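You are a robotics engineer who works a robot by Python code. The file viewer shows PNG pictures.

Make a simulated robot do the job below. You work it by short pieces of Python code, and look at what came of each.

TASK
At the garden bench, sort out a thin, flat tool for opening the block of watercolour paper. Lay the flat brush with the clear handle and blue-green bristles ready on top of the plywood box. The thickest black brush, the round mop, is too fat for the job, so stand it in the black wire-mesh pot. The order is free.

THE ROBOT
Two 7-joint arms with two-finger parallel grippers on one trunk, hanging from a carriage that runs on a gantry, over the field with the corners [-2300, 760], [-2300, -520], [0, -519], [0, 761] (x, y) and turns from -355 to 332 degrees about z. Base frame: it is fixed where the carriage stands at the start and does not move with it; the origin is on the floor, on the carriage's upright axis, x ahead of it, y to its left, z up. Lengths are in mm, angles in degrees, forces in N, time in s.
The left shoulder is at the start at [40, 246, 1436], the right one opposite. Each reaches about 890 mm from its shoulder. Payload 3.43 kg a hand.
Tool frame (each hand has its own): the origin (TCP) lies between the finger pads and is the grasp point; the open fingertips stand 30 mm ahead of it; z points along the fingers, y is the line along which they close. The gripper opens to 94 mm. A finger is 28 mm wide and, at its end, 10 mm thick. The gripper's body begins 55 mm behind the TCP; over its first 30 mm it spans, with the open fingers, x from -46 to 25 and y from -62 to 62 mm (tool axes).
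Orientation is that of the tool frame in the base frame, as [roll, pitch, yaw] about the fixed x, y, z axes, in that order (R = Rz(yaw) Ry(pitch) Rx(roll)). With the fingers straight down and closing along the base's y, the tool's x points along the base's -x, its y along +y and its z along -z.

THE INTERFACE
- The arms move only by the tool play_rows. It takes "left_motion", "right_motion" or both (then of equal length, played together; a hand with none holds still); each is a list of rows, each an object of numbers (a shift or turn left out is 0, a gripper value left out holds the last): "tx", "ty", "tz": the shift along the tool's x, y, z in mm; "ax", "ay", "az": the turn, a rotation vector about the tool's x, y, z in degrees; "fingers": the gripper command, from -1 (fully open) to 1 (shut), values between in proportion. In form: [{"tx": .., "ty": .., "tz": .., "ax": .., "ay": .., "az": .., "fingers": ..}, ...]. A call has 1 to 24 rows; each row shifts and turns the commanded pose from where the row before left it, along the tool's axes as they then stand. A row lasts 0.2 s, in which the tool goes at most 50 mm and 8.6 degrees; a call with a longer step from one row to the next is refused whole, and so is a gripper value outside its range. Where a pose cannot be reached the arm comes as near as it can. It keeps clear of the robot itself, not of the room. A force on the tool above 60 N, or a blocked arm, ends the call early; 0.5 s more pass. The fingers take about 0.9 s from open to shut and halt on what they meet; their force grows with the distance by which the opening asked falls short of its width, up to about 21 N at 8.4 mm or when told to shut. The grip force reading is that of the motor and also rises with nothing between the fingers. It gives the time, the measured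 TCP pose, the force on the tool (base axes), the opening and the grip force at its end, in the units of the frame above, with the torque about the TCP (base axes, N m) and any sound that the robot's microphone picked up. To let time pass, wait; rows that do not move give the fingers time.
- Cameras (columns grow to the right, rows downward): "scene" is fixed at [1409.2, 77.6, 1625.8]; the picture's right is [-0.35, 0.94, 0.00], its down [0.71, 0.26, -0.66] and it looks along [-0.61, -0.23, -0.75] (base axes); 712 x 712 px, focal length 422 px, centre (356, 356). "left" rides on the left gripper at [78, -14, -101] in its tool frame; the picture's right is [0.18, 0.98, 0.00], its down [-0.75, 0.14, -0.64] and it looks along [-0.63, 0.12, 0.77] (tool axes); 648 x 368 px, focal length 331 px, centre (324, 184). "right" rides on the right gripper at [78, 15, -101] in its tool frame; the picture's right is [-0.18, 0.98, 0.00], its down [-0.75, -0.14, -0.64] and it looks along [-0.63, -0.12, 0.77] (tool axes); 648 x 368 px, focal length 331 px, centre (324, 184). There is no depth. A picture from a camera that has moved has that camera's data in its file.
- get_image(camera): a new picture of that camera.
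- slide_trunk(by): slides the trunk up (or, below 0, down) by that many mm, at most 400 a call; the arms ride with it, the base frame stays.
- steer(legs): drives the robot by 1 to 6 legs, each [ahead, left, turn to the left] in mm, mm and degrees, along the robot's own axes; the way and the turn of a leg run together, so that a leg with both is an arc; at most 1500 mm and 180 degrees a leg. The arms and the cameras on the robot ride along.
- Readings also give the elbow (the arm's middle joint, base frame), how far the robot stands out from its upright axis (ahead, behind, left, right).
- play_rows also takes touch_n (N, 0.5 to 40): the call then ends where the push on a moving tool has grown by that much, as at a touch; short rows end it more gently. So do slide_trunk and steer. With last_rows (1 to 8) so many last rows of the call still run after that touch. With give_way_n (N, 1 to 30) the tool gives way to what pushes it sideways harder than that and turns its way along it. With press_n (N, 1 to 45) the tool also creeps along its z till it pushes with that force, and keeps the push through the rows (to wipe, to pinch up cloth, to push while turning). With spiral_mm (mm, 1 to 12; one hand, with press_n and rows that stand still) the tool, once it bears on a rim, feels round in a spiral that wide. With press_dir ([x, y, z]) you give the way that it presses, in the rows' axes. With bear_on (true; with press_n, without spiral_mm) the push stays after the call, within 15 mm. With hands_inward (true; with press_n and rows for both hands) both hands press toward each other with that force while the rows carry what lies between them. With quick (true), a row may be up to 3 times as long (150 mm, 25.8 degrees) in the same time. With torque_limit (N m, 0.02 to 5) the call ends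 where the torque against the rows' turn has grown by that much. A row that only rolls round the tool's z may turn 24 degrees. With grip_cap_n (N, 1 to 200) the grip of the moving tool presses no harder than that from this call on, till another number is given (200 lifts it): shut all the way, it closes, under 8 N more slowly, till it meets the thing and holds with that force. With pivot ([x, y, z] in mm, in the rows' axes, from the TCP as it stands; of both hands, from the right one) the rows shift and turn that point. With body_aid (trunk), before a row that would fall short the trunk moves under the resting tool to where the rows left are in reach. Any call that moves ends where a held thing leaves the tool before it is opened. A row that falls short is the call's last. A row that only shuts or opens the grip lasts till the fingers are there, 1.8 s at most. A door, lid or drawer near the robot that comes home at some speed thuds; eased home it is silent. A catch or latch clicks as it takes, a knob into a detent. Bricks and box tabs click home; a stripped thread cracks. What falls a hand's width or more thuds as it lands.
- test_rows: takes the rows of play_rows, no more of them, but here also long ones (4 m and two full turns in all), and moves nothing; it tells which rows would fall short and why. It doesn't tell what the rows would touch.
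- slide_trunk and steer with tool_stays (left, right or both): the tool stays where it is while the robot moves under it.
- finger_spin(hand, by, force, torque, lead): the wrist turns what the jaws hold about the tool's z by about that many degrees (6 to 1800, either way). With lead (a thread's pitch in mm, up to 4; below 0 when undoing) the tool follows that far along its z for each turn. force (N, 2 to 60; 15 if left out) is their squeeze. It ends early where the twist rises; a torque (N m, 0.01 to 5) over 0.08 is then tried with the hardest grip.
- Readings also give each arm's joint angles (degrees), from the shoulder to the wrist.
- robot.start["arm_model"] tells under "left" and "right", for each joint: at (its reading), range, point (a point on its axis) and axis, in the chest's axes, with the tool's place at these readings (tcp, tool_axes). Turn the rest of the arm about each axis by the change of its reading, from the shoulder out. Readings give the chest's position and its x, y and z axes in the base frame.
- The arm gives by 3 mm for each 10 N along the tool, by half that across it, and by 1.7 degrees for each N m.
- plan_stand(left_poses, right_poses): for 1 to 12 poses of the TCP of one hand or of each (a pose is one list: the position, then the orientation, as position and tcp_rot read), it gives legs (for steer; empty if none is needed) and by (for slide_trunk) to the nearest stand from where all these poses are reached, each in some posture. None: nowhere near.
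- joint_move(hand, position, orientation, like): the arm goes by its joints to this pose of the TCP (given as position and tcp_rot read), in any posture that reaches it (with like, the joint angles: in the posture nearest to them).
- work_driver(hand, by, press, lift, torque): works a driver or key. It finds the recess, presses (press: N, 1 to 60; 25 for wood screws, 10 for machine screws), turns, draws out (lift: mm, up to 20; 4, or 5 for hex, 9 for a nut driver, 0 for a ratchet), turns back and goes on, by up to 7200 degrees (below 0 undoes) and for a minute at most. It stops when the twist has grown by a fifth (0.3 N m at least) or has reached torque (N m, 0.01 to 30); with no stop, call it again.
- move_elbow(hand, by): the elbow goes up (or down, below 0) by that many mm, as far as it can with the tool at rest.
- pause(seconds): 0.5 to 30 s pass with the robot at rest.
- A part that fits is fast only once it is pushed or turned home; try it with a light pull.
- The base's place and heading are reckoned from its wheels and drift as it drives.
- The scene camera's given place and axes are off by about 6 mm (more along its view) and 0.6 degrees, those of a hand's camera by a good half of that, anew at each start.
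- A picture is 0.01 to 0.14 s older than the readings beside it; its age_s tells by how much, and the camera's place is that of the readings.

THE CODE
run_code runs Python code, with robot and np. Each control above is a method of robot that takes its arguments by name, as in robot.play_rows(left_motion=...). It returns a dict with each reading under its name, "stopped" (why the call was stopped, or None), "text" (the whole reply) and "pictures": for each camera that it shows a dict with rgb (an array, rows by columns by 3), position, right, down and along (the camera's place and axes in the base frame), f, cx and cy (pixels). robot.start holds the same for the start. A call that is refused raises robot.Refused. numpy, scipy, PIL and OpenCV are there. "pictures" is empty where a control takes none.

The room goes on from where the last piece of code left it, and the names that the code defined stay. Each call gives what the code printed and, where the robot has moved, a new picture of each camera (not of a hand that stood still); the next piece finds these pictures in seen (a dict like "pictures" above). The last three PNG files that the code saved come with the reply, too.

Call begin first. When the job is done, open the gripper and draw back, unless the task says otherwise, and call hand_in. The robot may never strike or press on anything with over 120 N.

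Request:
begin()

```text
The code runs in /workdir/runs/start0.
time: 0.0
left_position: [515.0, 449.4, 942.2]
left_tcp_rot: [180.0, 0.0, -180.0]
left_ft_force: [0.6, -0.3, -0.5]
left_ft_torque: [0.0, 0.02, 0.02]
left_finger_gap: 93.9
left_grip_force: 0.1
left_joint angles: [20.1, 8.3, 21.2, 73.3, 2.2, -94.9, -24.9]
left_elbow: [183.0, 306.1, 1130.8]
right_position: [437.0, -405.6, 864.1]
right_tcp_rot: [179.9, 0.0, 179.9]
right_ft_force: [0.9, 1.0, 0.1]
right_ft_torque: [-0.01, 0.02, -0.02]
right_finger_gap: 94.0
right_grip_force: 0.1
right_joint angles: [6.1, 2.0, 21.1, 80.9, 5.5, -87.2, -26.7]
right_elbow: [105.0, -268.0, 1103.6]
trunk travel left (down, up): [-589.0, 192.0]
robot x, y, heading: [-0.2, 0.9, -0.2]
stands out: [566.0, 94.0, 511.0, 468.0]
chest position: [-0.0, -0.3, 1435.6]
chest axes: [[1.0, 0.0, 0.0], [0.0, 1.0, 0.0], [0.0, 0.0, 1.0]]
at 0 s; pictures: scene, right, left
```

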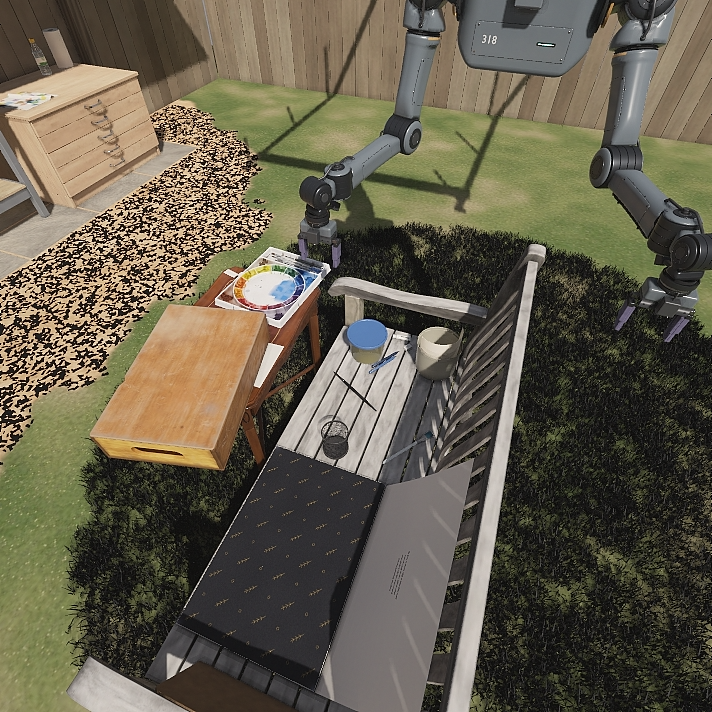

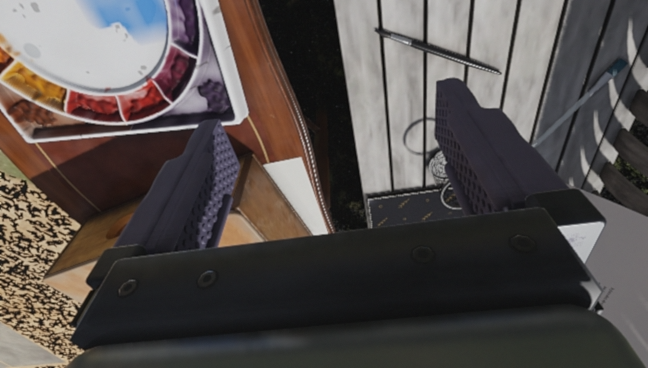

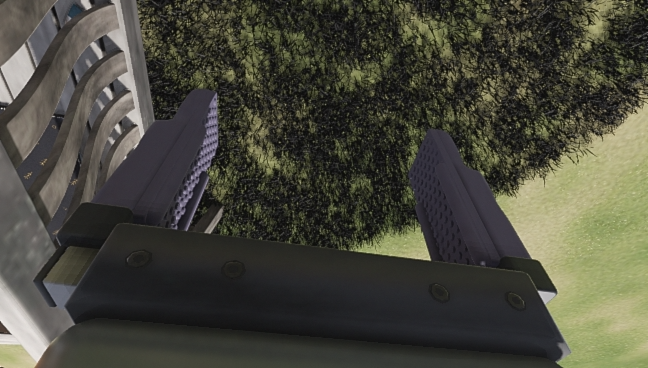

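```python
from PIL import Image
import numpy as np, json
print(robot.start.keys())
P=robot.start['pictures']
for k,v in P.items():
    print(k,{a:b for a,b in v.items() if a!='rgb'})
im=Image.fromarray(P['scene']['rgb'])
im.crop((290,280,500,510)).resize((1050,1150),Image.LANCZOS).save('a.png')
im.crop((70,220,370,500)).resize((1200,1120),Image.LANCZOS).save('b.png')
Image.fromarray(P['right']['rgb']).resize((1296,736),Image.LANCZOS).save('c.png')
print(robot.start['arm_model'])
```

```text
dict_keys(['stopped', 'text', 'time', 'left_position', 'left_tcp_rot', 'left_ft_force', 'left_ft_torque', 'left_finger_gap', 'left_grip_force', 'left_joint angles', 'left_elbow', 'right_position', 'right_tcp_rot', 'right_ft_force', 'right_ft_torque', 'right_finger_gap', 'right_grip_force', 'right_joint angles', 'right_elbow', 'trunk travel left (down, up)', 'robot x, y, heading', 'stands out', 'chest position', 'chest axes', 'pictures', 'arm_model'])
scene {'position': array([1409.2,   77.6, 1625.8]), 'right': array([-0.3511,  0.9364,  0.    ]), 'down': array([ 0.706 ,  0.2647, -0.6569]), 'along': array([-0.615 , -0.2306, -0.754 ]), 'f': 422.5, 'cx': 356.0, 'cy': 356.0, 'age_s': 0.025}
right {'position': array([ 358.8, -390.9,  965.8]), 'right': array([1.857e-01, 9.826e-01, 1.000e-04]), 'down': array([ 0.7533, -0.1424,  0.6421]), 'along': array([ 0.6308, -0.1192, -0.7667]), 'f': 331.1, 'cx': 324.0, 'cy': 184.0, 'age_s': 0.025}
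left {'position': array([ 437.1,  434.5, 1044.1]), 'right': array([-1.840e-01,  9.829e-01, -2.000e-04]), 'down': array([0.7533, 0.1411, 0.6423]), 'along': array([ 0.6314,  0.118 , -0.7664]), 'f': 331.1, 'cx': 324.0, 'cy': 184.0, 'age_s': 0.042}
{'left': {'at': [20.08, 8.34, 21.17, 73.25, 2.19, -94.93, -24.85], 'range': [[-66.0, 170.0], [-23.0, 147.0], [-147.0, 147.0], [2.0, 144.0], [-84.0, 84.0], [-115.0, 115.0], [-172.0, 172.0]], 'point': [[40.0, 173.2, 0.0], [40.0, 246.2, 0.0], [74.5, 260.9, -94.4], [181.9, 306.5, -303.3], [444.6, 416.3, -310.1], [515.3, 449.0, -303.4], [515.3, 449.0, -358.4]], 'axis': [[0.0, -1.0, 0.0], [0.9392, 0.0, 0.3434], [-0.3398, -0.145, 0.9293], [0.3856, -0.9227, -0.003], [-0.0782, -0.0359, 0.9963], [0.4204, -0.9073, 0.0002], [-0.0002, 0.0002, 1.0]], 'slides': [False, False, False, False, False, False, False], 'tcp': [515.3, 449.0, -493.4], 'tool_axes': [[-1.0, -0.0001, -0.0002], [-0.0001, 1.0, -0.0002], [0.0002, -0.0002, -1.0]]}, 'right': {'at': [6.08, 2.0, 21.15, 80.87, 5.52, -87.24, -26.74], 'range': [[-66.0, 170.0], [-23.0, 147.0], [-147.0, 147.0], [2.0, 144.0], [-84.0, 84.0], [-115.0, 115.0], [-172.0, 172.0]], 'point': [[40.0, -173.2, 0.0], [40.0, -246.2, 0.0], [50.8, -249.7, -101.0], [104.8, -269.3, -333.2], [367.0, -370.9, -378.0], [436.7, -406.0, -381.8], [436.8, -406.0, -436.8]], 'axis': [[0.0, -1.0, 0.0], [-0.9944, 0.0, -0.1059], [0.1058, -0.0349, -0.9938], [-0.3622, -0.9321, -0.0058], [-0.0425, 0.0228, -0.9988], [-0.45, -0.893, -0.0012], [0.0005, 0.0011, -1.0]], 'slides': [False, False, False, False, False, False, False], 'tcp': [436.8, -405.8, -571.8], 'tool_axes': [[-1.0, 0.0001, -0.0005], [0.0001, 1.0, 0.0011], [0.0005, 0.0011, -1.0]]}}
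at 0 s; pictures: a.png, b.png, c.png
```

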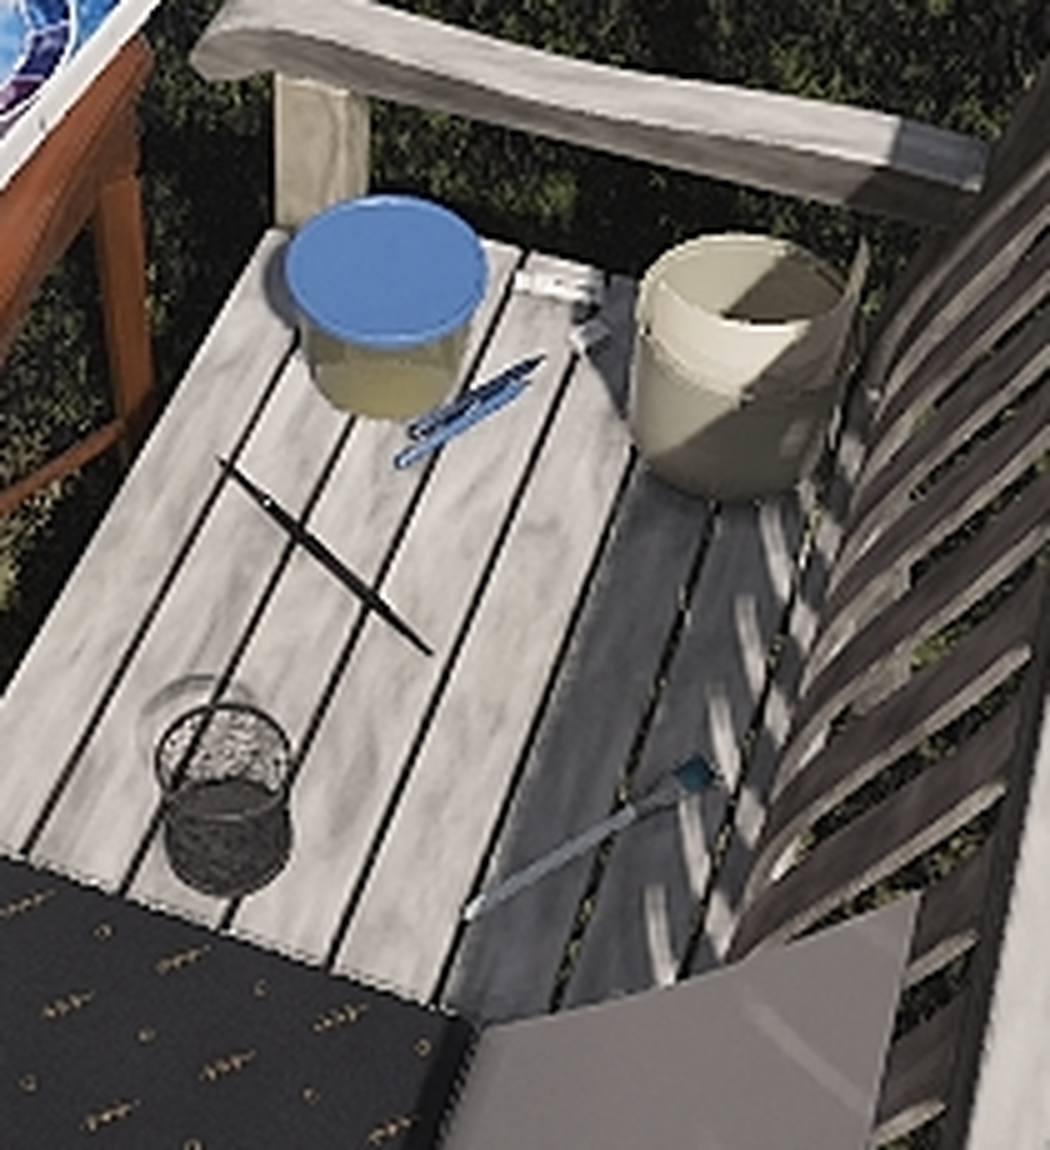

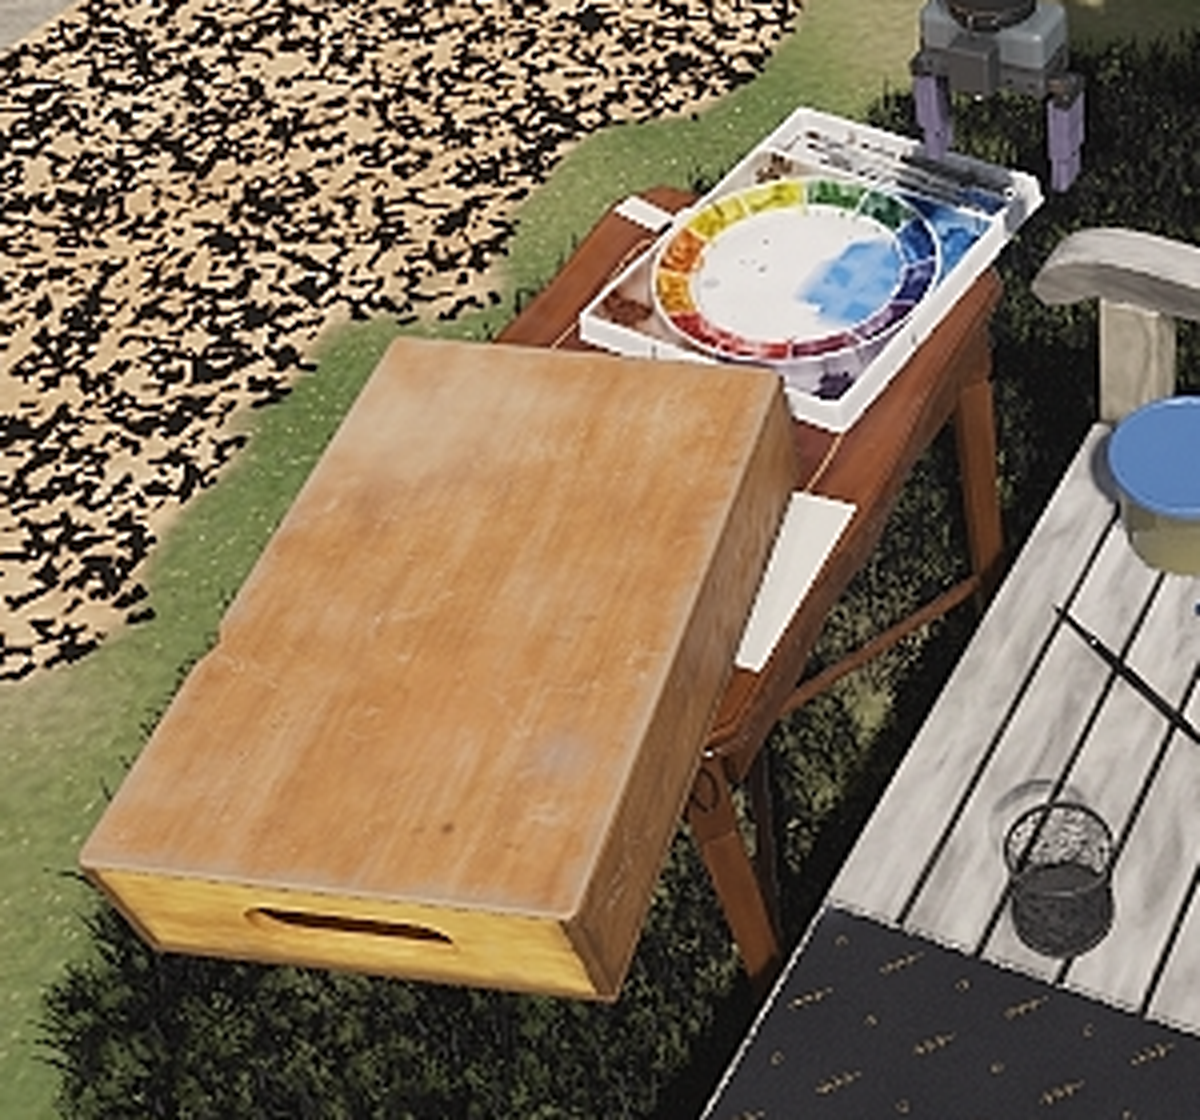

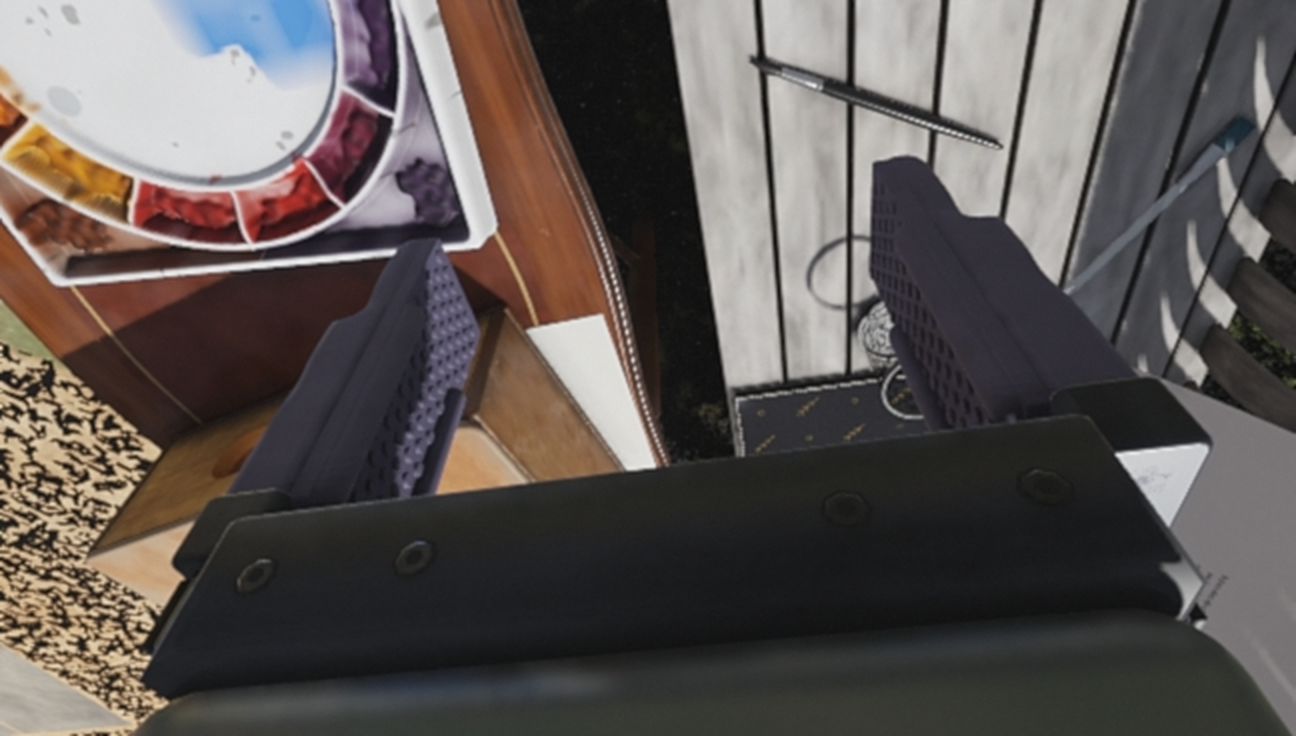

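```python
from scipy.spatial.transform import Rotation as Rot
def ray(c,u,v):
    d=np.array(c['along'])+np.array(c['right'])*(u-c['cx'])/c['f']+np.array(c['down'])*(v-c['cy'])/c['f']
    return np.array(c['position'],float),d/np.linalg.norm(d)
def tri(*obs):
    A=np.zeros((3,3));b=np.zeros(3);rs=[]
    for c,u,v in obs:
        o,d=ray(c,u,v);M=np.eye(3)-np.outer(d,d);A+=M;b+=M@o;rs.append((o,M))
    p=np.linalg.solve(A,b)
    return p.round(1),[round(float(np.linalg.norm(M@(p-o))),1) for o,M in rs]
def onz(c,u,v,z):
    o,d=ray(c,u,v);return (o+d*(z-o[2])/d[2]).round(1)
def proj(c,p):
    q=np.array(p,float)-c['position'];z=q@c['along']
    return np.array([c['cx']+c['f']*(q@c['right'])/z,c['cy']+c['f']*(q@c['down'])/z])
S0=P['scene'];R0=P['right']
A=lambda x,y:(290+x/5,280+y/5)
B=lambda x,y:(70+x/4,220+y/4)
print('black tip',tri((S0,*A(220,458)),(R0,752/2,60/2)))
print('black end',tri((S0,*A(432,655)),(R0,1002/2,147/2)))
print('clear tip',tri((S0,*A(708,768)),(R0,1250/2,122/2)))
print('clear end',tri((S0,*A(470,915)),(R0,1068/2,292/2)))
print('palette corner',tri((S0,*B(838,412)),(R0,492/2,240/2)))
print('box corner',tri((S0,*B(778,372)),(R0,478/2,425/2)))
print('box corner2',tri((S0,*B(395,340)),(R0,90/2,555/2)))
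print('paper',tri((S0,*B(856,505)),(R0,603/2,315/2)))
print('block corner',tri((S0,*B(830,905)),(R0,735/2,395/2)))
```

```text
black tip (array([ 520. , -340.3,  414.1]), [2.0, 2.0])
black end (array([ 628.7, -138.2,  414.6]), [2.3, 2.3])
clear tip (array([646.2,  60.3, 412.8]), [3.6, 3.6])
clear end (array([799. , -51.8, 409.7]), [5.5, 5.5])
palette corner (array([ 535.5, -523.9,  612.6]), [4.6, 4.6])
box corner (array([ 594.9, -533.3,  708.4]), [3.1, 3.1])
box corner2 (array([ 669.2, -841.4,  704.1]), [4.8, 4.8])
paper (array([ 612.4, -472.4,  595.5]), [2.4, 2.4])
block corner (array([ 869.2, -390.4,  416.2]), [2.7, 2.7])
at 0 s; pictures: none, as the robot has not moved
```

```python
for n,p,z in [('pot base',A(228,838),410),('pot rim',A(224,755),500),('tub base',A(385,370),410),('beige base',A(735,440),410),('pen1',A(400,462),412),('pen1b',A(530,385),412),
 ('box1',B(395,340),706),('box2',B(778,372),706),('box3',B(572,915),706),('box4',B(82,862),706),
 ('seat fl',A(272,232),410),('block r',A(470,1020),420),('seat back',A(730,980),410),('seat back2',A(880,380),410),('backtop',(537,250),880),('backtop2',(460,705),880),('arm',A(230,30),630),('arm2',A(980,150),630),('cover top',(472,458),700)]:
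    print(n,onz(S0,*p,z))
for z in (480,490,500,510,520): print(z,onz(S0,*A(224,755),z),onz(S0,*A(157,755),z),onz(S0,*A(292,755),z))
```

```text
pot base [ 805.7 -218.6  410. ]
pot rim [ 798.8 -220.6  500. ]
tub base [ 393.2 -258.3  410. ]
beige base [367.1   9.1 410. ]
pen1 [ 476.1 -217.2  412. ]
pen1b [ 370.5 -149.4  412. ]
box1 [ 666.7 -846.1  706. ]
box2 [ 591.6 -538.6  706. ]
box3 [1059.8 -423.6  706. ]
box4 [1135.1 -728.6  706. ]
seat fl [ 284.7 -394.4  410. ]
block r [872.3 -34.2 420. ]
seat back [787.5 105.9 410. ]
seat back2 [270.1  98.9 410. ]
backtop [216.1 209.4 880. ]
backtop2 [1341.2  203.3  880. ]
arm [ 305.1 -414.4  630. ]
arm2 [242.1 119.5 630. ]
cover top [860.4 169.3 700. ]
480 [ 787.9 -225.9  480. ] [ 802.6 -265.   480. ] [ 773.1 -186.2  480. ]
490 [ 793.4 -223.2  490. ] [ 807.9 -262.   490. ] [ 778.6 -183.9  490. ]
500 [ 798.8 -220.6  500. ] [ 813.2 -259.   500. ] [ 784.2 -181.6  500. ]
510 [ 804.2 -217.9  510. ] [ 818.5 -256.   510. ] [ 789.7 -179.3  510. ]
520 [ 809.6 -215.3  520. ] [ 823.8 -253.   520. ] [ 795.3 -177.   520. ]
at 0 s; pictures: none, as the robot has not moved
```

```python
from scipy.spatial.transform import Slerp
last=dict(robot.start)
def upd(r):
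    global last
    for k,v in r.items():
        if k not in('pictures',): last[k]=v
    return r
def pose(h):
    return np.array(last[h+'_position'],float),Rot.from_euler('xyz',last[h+'_tcp_rot'],degrees=True)
def mkrows(p0,R0_,p1,R1,step=35,astep=6,fingers=None,n=None):
    p1=np.array(p1,float)
    ang=np.degrees((R0_.inv()*R1).magnitude())
    if n is None: n=max(1,int(np.ceil(max(np.linalg.norm(p1-p0)/step,ang/astep))))
    sl=Slerp([0,1],Rot.concatenate([R0_,R1]))
    rows=[];pp,RR=p0,R0_
    for i in range(1,n+1):
        p=p0+(p1-p0)*i/n;R=sl(i/n)
        t=RR.inv().apply(p-pp);a=np.degrees((RR.inv()*R).as_rotvec())
        row=dict(tx=float(t[0]),ty=float(t[1]),tz=float(t[2]),ax=float(a[0]),ay=float(a[1]),az=float(a[2]))
        if fingers is not None: row['fingers']=fingers
        rows.append(row);pp,RR=p,R
    return rows
def show(h,r=None):
    print(h,'pos',last[h+'_position'],'rot',last[h+'_tcp_rot'],'F',last[h+'_ft_force'],'gap',last[h+'_finger_gap'],'grip',last[h+'_grip_force'],'\n  j',last[h+'_joint angles'],'elbow',last[h+'_elbow'],'chest',last['chest position'],'stopped',last.get('stopped'))
def go(h,p1,R1=None,step=35,astep=6,fingers=None,quiet=False,**kw):
    p0,Rc=pose(h)
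    if R1 is None: R1=Rc
    rows=mkrows(p0,Rc,p1,R1,step,astep,fingers)
    for i in range(0,len(rows),24):
        r=upd(robot.play_rows(**{h+'_motion':rows[i:i+24]},**kw))
        if r['stopped']: print('STOP',r['stopped']);break
    if not quiet: show(h)
    return r
def test(h,*wps):
    p0,Rc=pose(h);rows=[]
    for p1,R1 in wps:
        rows+=mkrows(p0,Rc,p1,R1,n=max(1,min(6,24//len(wps))));p0,Rc=np.array(p1,float),R1
    print(robot.test_rows(**{h+'_motion':rows})['text'])
def RZX(z,x):
    z=np.array(z,float);z/=np.linalg.norm(z);x=np.array(x,float);x-=z*(x@z);x/=np.linalg.norm(x)
    return Rot.from_matrix(np.column_stack([x,np.cross(z,x),z]))
def save(c,name,s=2,box=None):
    im=Image.fromarray(c['rgb'])
    if box: im=im.crop(box)
    im.resize((int(im.width*s),int(im.height*s)),Image.LANCZOS).save(name)
def pic(cam):
    r=robot.get_image(camera=cam);return r['pictures'][cam]
Rl=RZX([-0.42,0,-0.9],[-1,0,0])
test('right',([430,-180,850],Rl))
```

```text
every row is in reach
at 0 s; pictures: scene
```

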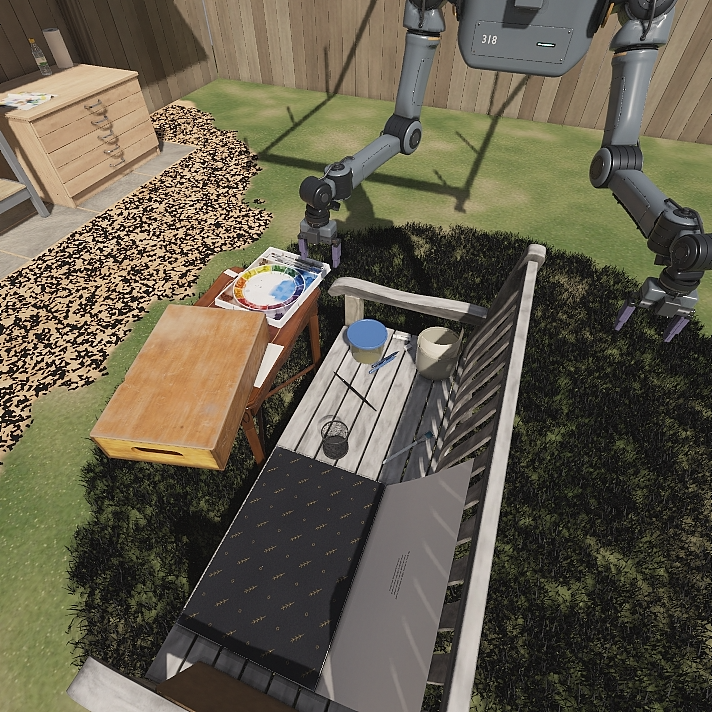

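```python
r=go('right',[430,-180,850],Rl)
V1=pic('right');save(V1,'a.png')
```

```text
STOP stopped in row 7 (right hand): the arm was blocked (arm near the robot's body); the commanded pose is now the measured one
right pos [429.3, -228.7, 852.2] rot [-179.8, -19.3, 179.8] F [-0.4, 0.8, 0.7] gap 94.0 grip 0.0 
  j [11.6, -0.6, -3.0, 70.8, 4.3, -101.7, -1.2] elbow [138.5, -242.5, 1109.2] chest [-0.0, -0.3, 1435.6] stopped stopped in row 7 (right hand): the arm was blocked (arm near the robot's body); the commanded pose is now the measured one
at 2 s; pictures: scene, right, a.png
```

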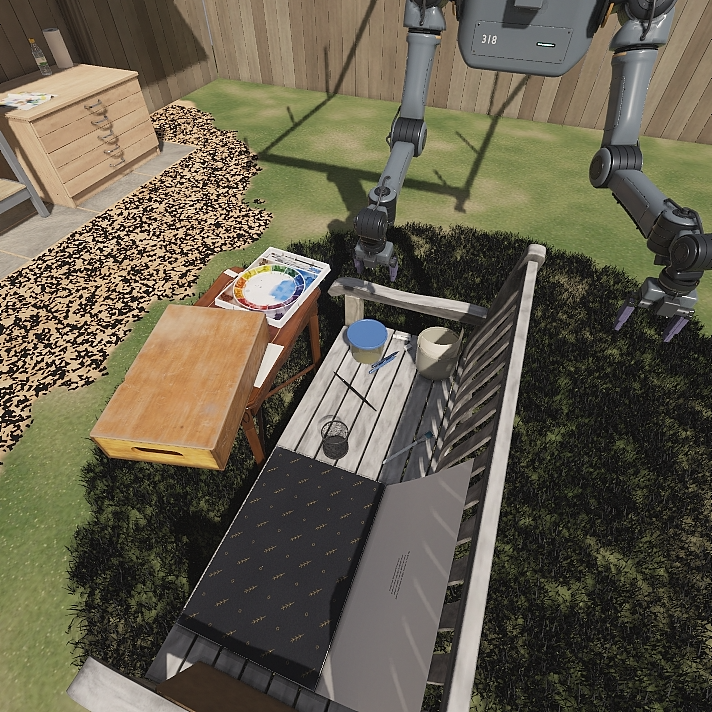

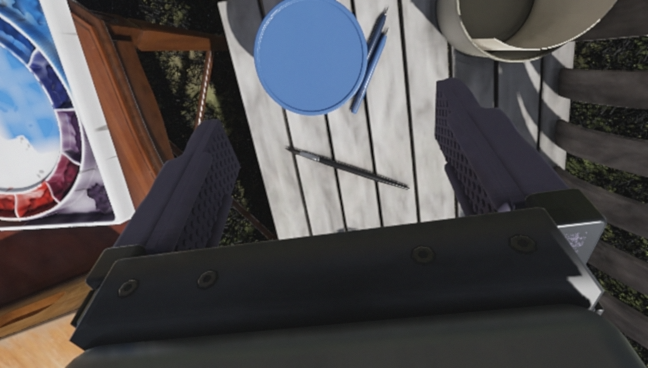

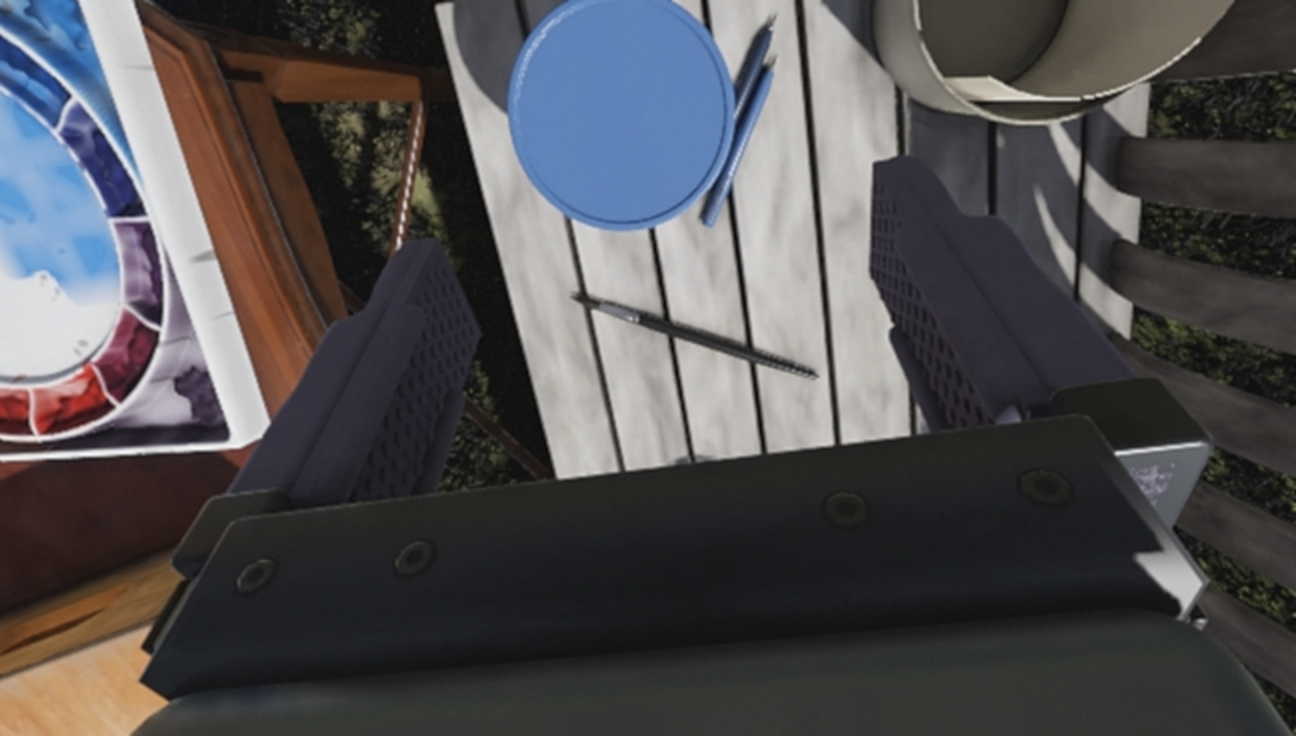

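```python
r=upd(robot.move_elbow(hand='right',by=60));print(r['text']);show('right')
print(onz(S0,*B(810,130),615),onz(S0,*B(1030,190),615),onz(S0,*B(585,325),615))
Rl2=RZX([-0.42,0,-0.9],[-1,0,0])
test('right',([250,-560,900],Rl2))
```

```text
time: 4.4
left_position: [514.8, 449.5, 942.2]
left_tcp_rot: [180.0, 0.0, -180.0]
left_ft_force: [0.0, 1.1, 0.6]
left_ft_torque: [0.02, 0.0, 0.01]
left_finger_gap: 93.9
left_grip_force: 0.0
left_joint angles: [20.1, 8.3, 21.2, 73.2, 2.2, -94.9, -24.8]
left_elbow: [182.4, 305.7, 1133.3]
right_position: [429.1, -229.0, 852.1]
right_tcp_rot: [-179.8, -19.2, 179.8]
right_ft_force: [-0.2, -0.6, 0.3]
right_ft_torque: [0.03, -0.02, -0.01]
right_finger_gap: 94.0
right_grip_force: 0.1
right_joint angles: [23.1, -1.3, 16.1, 51.6, -78.3, -102.0, 67.0]
right_elbow: [199.9, -249.2, 1134.6]
right hand out of reach, approached as far as the arm can: row 1
trunk travel left (down, up): [-589.0, 192.0]
robot x, y, heading: [-0.2, 0.9, -0.2]
stands out: [566.0, 94.0, 511.0, 355.0]
chest position: [-0.1, -0.2, 1435.8]
chest axes: [[1.0, 0.0, -0.0001], [0.0, 1.0, 0.0001], [0.0001, -0.0001, 1.0]]
stops so far: 1
right pos [429.1, -229.0, 852.1] rot [-179.8, -19.2, 179.8] F [-0.2, -0.6, 0.3] gap 94.0 grip 0.1 
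  j [23.1, -1.3, 16.1, 51.6, -78.3, -102.0, 67.0] elbow [199.9, -249.2, 1134.6] chest [-0.1, -0.2, 1435.8] stopped None
[ 184.5 -741.3  615. ] [ 197.  -495.1  615. ] [ 517.1 -790.8  615. ]
right hand would fall short: row 2, 3, 4, 5, 6 (row 2: the arm would meet the robot's body; short by 42.0 mm and 0.0 degrees; another posture of the arm reaches the last pose; with body_aid the robot looks for a place from which the rows are in reach)
at 4 s; pictures: scene
```

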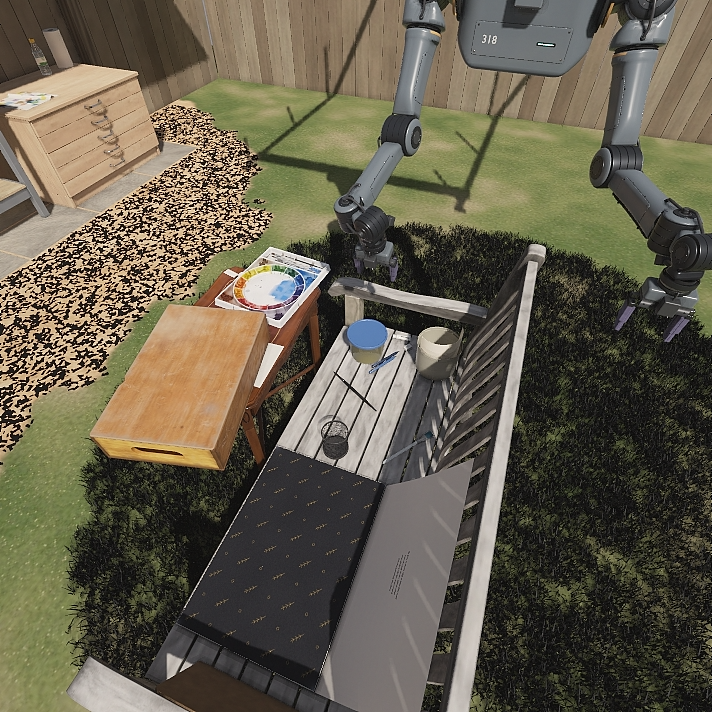

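```python
from scipy.optimize import least_squares
AM=robot.start['arm_model']
def fk(h,q):
    m=AM[h];R=np.eye(3);t=np.zeros(3);pts=[]
    for i in range(7):
        p=np.array(m['point'][i]);a=np.array(m['axis'][i]);a=a/np.linalg.norm(a)
        pts.append(R@p+t)
        Ri=Rot.from_rotvec(a*np.radians(q[i]-m['at'][i])).as_matrix()
        t=R@(p-Ri@p)+t;R=R@Ri
    return R@np.array(m['tcp'])+t,R@np.array(m['tool_axes']).T,np.array(pts)
def chest():
    return np.array(last['chest position']),np.array(last['chest axes']).T
def fkw(h,q,ch=None):
    c,C=ch or chest();p,R,pts=fk(h,q);return c+C@p,C@R,pts@C.T+c
print(fkw('right',last['right_joint angles']))
def mkch(x,y,hd,z):
    return np.array([x,y,z],float),Rot.from_euler('z',hd,degrees=True).as_matrix()
def ik(h,p,R,q0,ch=None,w=0.02,pref=None):
    rg=np.array(AM[h]['range']);lo=rg[:,0]+2;hi=rg[:,1]-2;lo[1]=max(lo[1],4)
    q0=np.clip(np.array(q0,float),lo+.1,hi-.1)
    pref=q0 if pref is None else np.array(pref,float)
    def f(q):
        pp,RR,_=fkw(h,q,ch)
        return np.r_[pp-p,np.degrees(Rot.from_matrix(R.as_matrix().T@RR).as_rotvec())*3,w*(q-pref)]
    s=least_squares(f,q0,bounds=(lo,hi))
    e=f(s.x);return s.x.round(1),round(float(np.linalg.norm(e[:3])),1),round(float(np.linalg.norm(e[3:6])/3),1)
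qs=robot.start['right_joint angles']
for p,R in [([250,-560,900],Rl2),([330,-560,900],Rl2)]:
    print(ik('right',np.array(p),R,qs))
```

```text
(array([ 429.7837582 , -228.68025774,  852.54719233]), array([[-0.9448019 ,  0.00265353, -0.32763211],
       [ 0.00316895,  0.99999505, -0.00104083],
       [ 0.32762722, -0.00202185, -0.94480559]]), array([[  39.9       , -173.4       , 1435.77868   ],
       [  39.9       , -246.4       , 1435.77138   ],
       [  79.79386282, -244.03774113, 1342.3219839 ],
       [ 200.45334094, -247.35800242, 1135.80983605],
       [ 458.34678179, -298.89460228, 1026.66134436],
       [ 492.04473254, -228.61032828, 1032.05661613],
       [ 474.07774251, -228.59145295,  980.07395585]]))
(array([  -4.9,   14.6,   34.2,   84.3,    0.5, -109. ,  -37.3]), 0.0, 0.0)
(array([   7.1,   18.9,   26.8,   71. ,    1.1, -107.7,  -33.4]), 0.0, 0.0)
at 4 s; pictures: none, as the robot has not moved
```

```python
def eul(R): return [float(a) for a in R.as_euler('xyz',degrees=True)]
def jm(h,p,R,like=None):
    kw={} if like is None else {'like':[float(a) for a in like]}
    r=upd(robot.joint_move(hand=h,position=[float(a) for a in p],orientation=eul(R),**kw));show(h);return r
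r=jm('right',[220,-600,900],Rl2,[-4.9,17,34,84,0,-109,-37])
V2=pic('right');save(V2,'a.png')
```

```text
right pos [221.1, -600.0, 899.1] rot [179.9, -25.1, -179.8] F [-0.8, 0.0, 0.6] gap 94.0 grip 0.0 
  j [-5.3, 16.1, 41.1, 81.5, -5.0, -106.8, -39.0] elbow [33.8, -361.2, 1111.4] chest [0.1, -0.3, 1435.9] stopped None
at 7 s; pictures: scene, right, a.png
```

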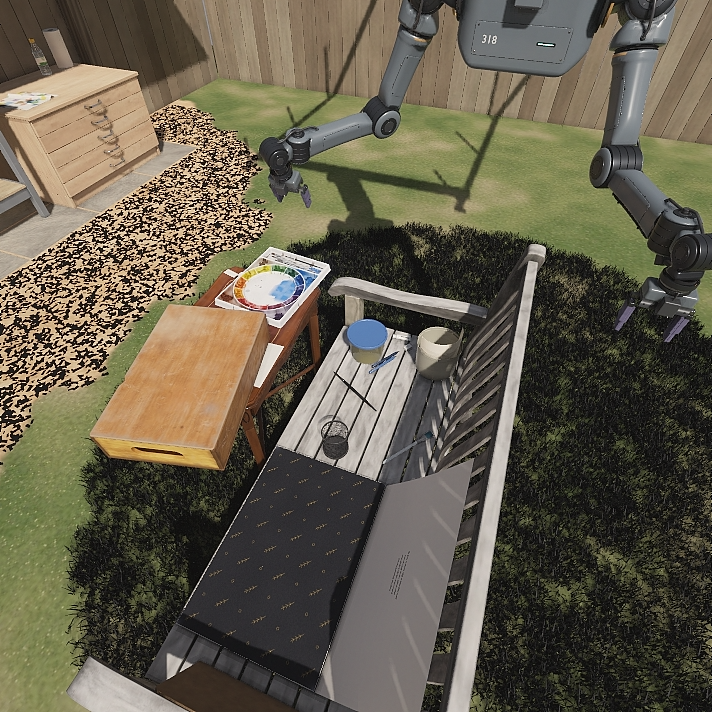

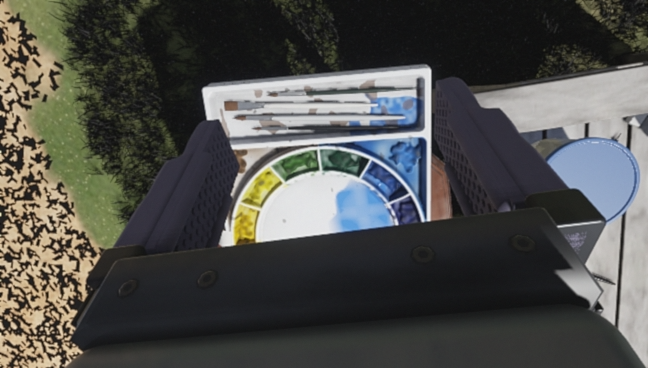

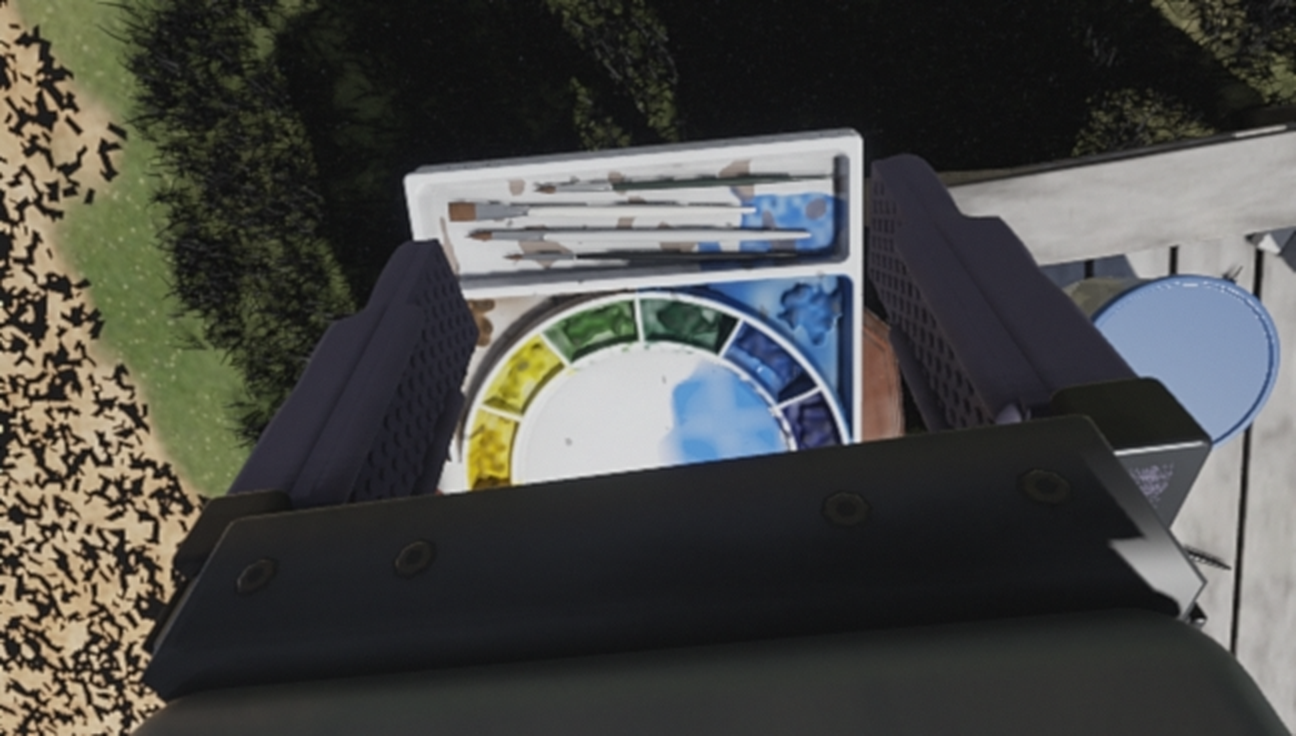

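```python
r=upd(robot.slide_trunk(by=-190));show('right');show('left')
V3=pic('right');save(V3,'a.png',3,(130,20,530,220))
```

```text
right pos [218.2, -599.8, 710.2] rot [179.9, -25.1, -179.8] F [-0.3, 0.0, -0.2] gap 94.0 grip 0.0 
  j [-5.8, 16.4, 40.0, 81.6, -1.9, -106.8, -41.1] elbow [28.7, -362.5, 924.8] chest [1.0, 0.0, 1247.0] stopped None
left pos [514.5, 448.7, 753.6] rot [180.0, 0.0, -180.0] F [0.0, 0.3, -0.3] gap 93.9 grip 0.0 
  j [20.1, 8.4, 20.7, 73.3, 4.3, -94.9, -26.5] elbow [179.1, 306.5, 941.6] chest [1.0, 0.0, 1247.0] stopped None
at 10 s; pictures: scene, right, left, a.png
```

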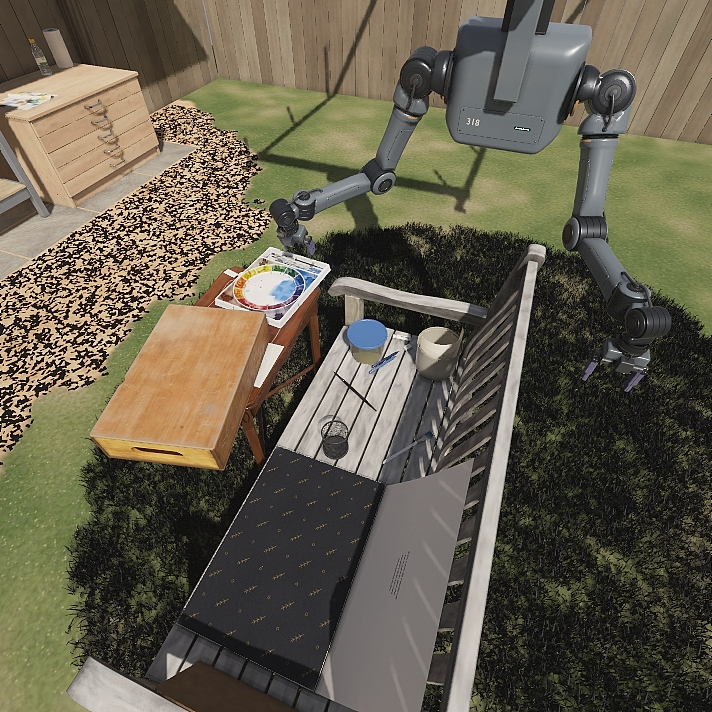

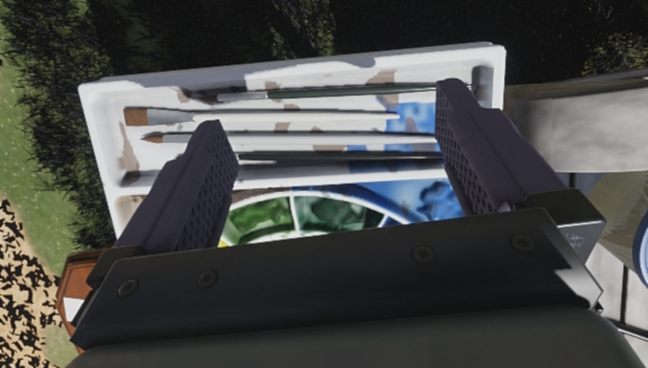

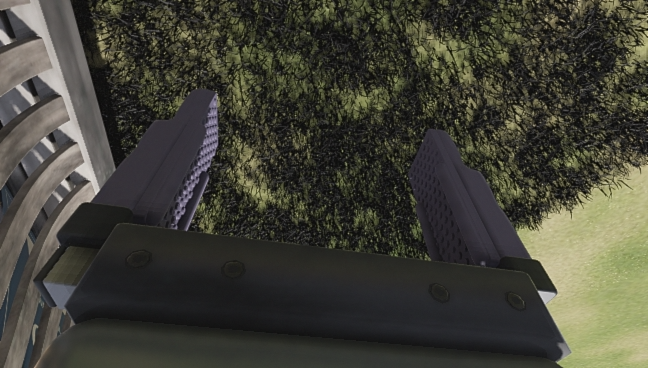

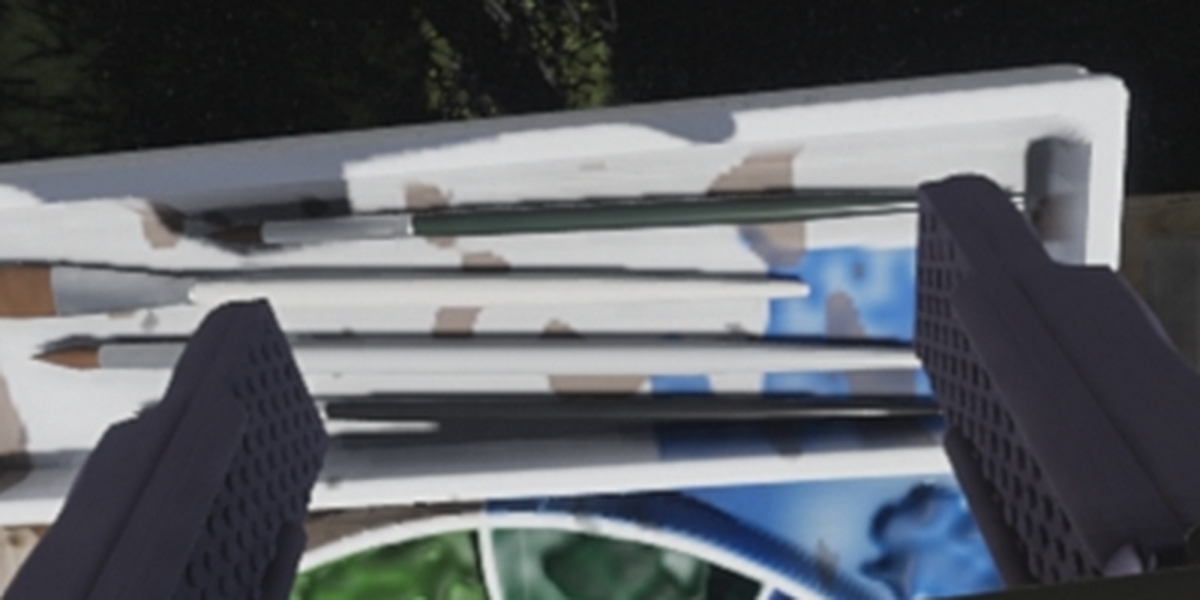

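```python
print('tip',tri((S0,*A(220,458)),(R0,752/2,60/2),(V1,572/2,296/2)),'end',tri((S0,*A(432,655)),(R0,1002/2,147/2),(V1,818/2,377/2)))
tipB=np.array([520,-340,415.]);endB=np.array([629,-138,415.]);dB=(tipB-endB)/np.linalg.norm(tipB-endB)
gB=endB+dB*140+[0,0,25]
RgB=RZX([0,0,-1],dB)
tipC=np.array([646,60,413.]);endC=np.array([799,-52,413.]);dC=(tipC-endC)/np.linalg.norm(tipC-endC)
gC=(tipC+endC)/2+[0,0,27]
pot=np.array([805,-218,410.])
def best(h,p,R,ch,n=8):
    out=[];rs=np.random.RandomState(0)
    pref=np.array([30,30,10,70,0,-60,0.])
    for i in range(n):
        q0=pref+rs.randn(7)*[20,10,20,20,20,40,90]
        q,e,a=ik(h,p,R,q0,ch,w=np.array([.01,.02,.02,.01,.03,.005,.002]),pref=pref)
        out.append((round(e+a*3,0),float(np.abs(q[4])),q,e,a))
    out.sort(key=lambda o:o[:2]);q=out[0][2]
    return q.tolist(),out[0][3],out[0][4],fkw(h,q,ch)[2][3].round().tolist()
for st in [(0,0,30,1020),(0,0,45,1020),(0,-60,45,1020),(0,60,35,1000)]:
    ch=mkch(*st);print(st)
    print(' gB',best('right',gB,RgB,ch));print(' gB flip',best('right',gB,RZX([0,0,-1],-dB),ch))
    print(' gC',best('right',gC,RZX([0,0,-1],dC),ch));print(' gC flip',best('right',gC,RZX([0,0,-1],-dC),ch))
    for az in (-40,0,40):
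      zz=np.array([np.cos(np.radians(az)),np.sin(np.radians(az)),0])
      for up in (1,-1):
        print('  pot',az,up,best('right',pot+[0,0,150]-zz*24,RZX(zz,[0,0,up]),ch,5))
```

```text
tip (array([ 519.2, -341. ,  413.8]), [1.7, 2.6, 1.6]) end (array([ 628. , -138.5,  413.8]), [2.3, 2.6, 1.2])
(0, 0, 30, 1020)
 gB ([2.3, 4.0, 42.0, 82.0, -21.3, -86.1, -52.5], 0.0, 0.0, [212.0, -213.0, 685.0])
 gB flip ([2.3, 4.0, 42.0, 82.0, -21.5, -86.1, 127.6], 0.0, 0.0, [212.0, -213.0, 685.0])
 gC ([50.8, 8.4, 6.8, 10.3, -0.0, -59.7, 55.5], 6.2, 1.9, [426.0, -100.0, 833.0])
 gC flip ([50.8, 8.4, 6.8, 10.3, -0.0, -59.7, -124.5], 6.2, 1.9, [426.0, -100.0, 833.0])
  pot -40 1 ([51.7, 33.0, -107.4, 41.3, 5.7, -83.9, -46.0], 0.0, 0.0, [437.0, -216.0, 827.0])
  pot -40 -1 ([51.5, 33.0, -107.3, 41.4, 6.5, -83.9, 133.2], 0.0, 0.0, [436.0, -217.0, 826.0])
  pot 0 1 ([6.3, 12.6, 19.7, 61.7, 9.0, 16.3, -167.7], 0.0, 0.0, [256.0, -233.0, 697.0])
  pot 0 -1 ([6.4, 12.3, 20.2, 61.7, 8.5, 16.4, 11.7], 0.0, 0.0, [256.0, -232.0, 697.0])
  pot 40 1 ([53.2, 23.6, 141.3, 34.8, 0.6, -84.1, 42.8], 0.0, 0.0, [432.0, -212.0, 819.0])
  pot 40 -1 ([53.1, 23.5, 141.3, 34.8, 0.0, -84.1, -136.6], 0.0, 0.0, [431.0, -212.0, 819.0])
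(0, 0, 45, 1020)
 gB ([-27.5, 74.2, -18.0, 85.6, -42.9, -10.8, 62.8], 0.0, 0.0, [417.0, -389.0, 916.0])
 gB flip ([-27.4, 74.4, -18.3, 85.7, -42.7, -10.7, -117.0], 0.0, 0.0, [417.0, -389.0, 917.0])
 gC ([26.7, 14.3, 25.4, 46.9, -1.7, -76.9, 53.9], 0.0, 0.0, [392.0, -93.0, 742.0])
 gC flip ([26.6, 14.4, 25.3, 46.9, -2.5, -76.9, -125.3], 0.0, 0.0, [392.0, -94.0, 742.0])
  pot -40 1 ([42.0, 54.9, -96.9, 59.4, -2.9, -91.3, -33.4], 0.0, 0.0, [488.0, -227.0, 854.0])
  pot -40 -1 ([41.9, 55.0, -96.9, 59.5, -2.2, -91.3, 146.1], 0.0, 0.0, [488.0, -228.0, 854.0])
  pot 0 1 ([-8.8, 14.4, 33.2, 70.5, 12.8, 15.0, -159.4], 0.0, 0.0, [257.0, -234.0, 696.0])
  pot 0 -1 ([-8.6, 14.1, 33.7, 70.5, 12.2, 15.0, 20.1], 0.0, 0.0, [256.0, -232.0, 695.0])
  pot 40 1 ([-13.0, 42.7, 12.5, 45.7, 0.2, 50.4, -136.0], 0.0, 0.0, [351.0, -330.0, 775.0])
  pot 40 -1 ([-13.0, 42.6, 12.8, 45.7, -0.4, 50.4, 43.5], 0.0, 0.0, [350.0, -329.0, 775.0])
(0, -60, 45, 1020)
 gB ([-15.6, 69.2, -22.1, 87.0, -50.4, -18.1, 65.0], 0.0, 0.0, [418.0, -432.0, 886.0])
 gB flip ([-15.5, 69.3, -22.5, 87.0, -50.2, -18.0, -114.8], 0.0, 0.0, [418.0, -432.0, 886.0])
 gC ([33.5, 13.6, 18.6, 37.4, -1.9, -73.3, 60.1], 0.0, 0.0, [411.0, -124.0, 764.0])
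 gC flip ([33.5, 13.7, 18.5, 37.4, -2.6, -73.3, -119.1], 0.0, 0.0, [411.0, -124.0, 764.0])
  pot -40 1 ([44.3, 48.6, -95.2, 55.7, -5.5, -93.7, -34.8], 0.0, 0.0, [488.0, -250.0, 841.0])
  pot -40 -1 ([44.3, 48.7, -95.3, 55.8, -4.9, -93.8, 144.7], 0.0, 0.0, [488.0, -251.0, 841.0])
  pot 0 1 ([-4.2, 9.7, 31.5, 71.7, 13.9, 13.8, -165.8], 0.0, 0.0, [256.0, -256.0, 688.0])
  pot 0 -1 ([-4.0, 9.5, 32.0, 71.8, 13.4, 13.9, 13.7], 0.0, 0.0, [256.0, -255.0, 688.0])
  pot 40 1 ([-12.2, 39.5, 11.8, 53.6, -0.2, 42.6, -139.4], 0.0, 0.0, [341.0, -379.0, 762.0])
  pot 40 -1 ([-12.2, 39.4, 12.2, 53.6, -0.8, 42.6, 40.1], 0.0, 0.0, [341.0, -379.0, 762.0])
(0, 60, 35, 1000)
 gB ([2.1, 4.0, 58.9, 84.9, -22.2, -89.4, -63.5], 0.0, 0.0, [226.0, -144.0, 665.0])
 gB flip ([4.0, 4.0, 49.4, 83.7, 33.7, -89.2, 70.1], 0.1, 0.0, [237.0, -132.0, 666.0])
 gC ([31.9, 12.6, 18.7, 43.8, -1.5, -77.8, 50.3], 0.0, 0.0, [385.0, -73.0, 737.0])
 gC flip ([31.9, 12.7, 18.6, 43.8, -2.2, -77.8, -129.0], 0.0, 0.0, [385.0, -74.0, 737.0])
  pot -40 1 ([52.2, 50.5, -108.8, 57.9, 3.0, -86.8, -39.5], 0.0, 0.0, [462.0, -213.0, 846.0])
  pot -40 -1 ([23.7, 4.0, 34.0, 50.0, 44.6, 19.8, 5.3], 0.0, 0.0, [328.0, -61.0, 702.0])
  pot 0 1 ([-3.9, 19.4, 25.4, 68.1, 9.2, 13.7, -158.3], 0.0, 0.0, [251.0, -217.0, 684.0])
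  pot 0 -1 ([-3.8, 19.1, 25.9, 68.1, 8.7, 13.8, 21.2], 0.0, 0.0, [251.0, -216.0, 683.0])
  pot 40 1 ([3.3, 47.2, -3.9, 36.6, -3.4, 54.7, -135.4], 0.0, 0.0, [352.0, -296.0, 770.0])
  pot 40 -1 ([3.4, 47.2, -3.5, 36.6, -4.0, 54.7, 44.1], 0.0, 0.0, [353.0, -296.0, 771.0])
at 10 s; pictures: none, as the robot has not moved
```

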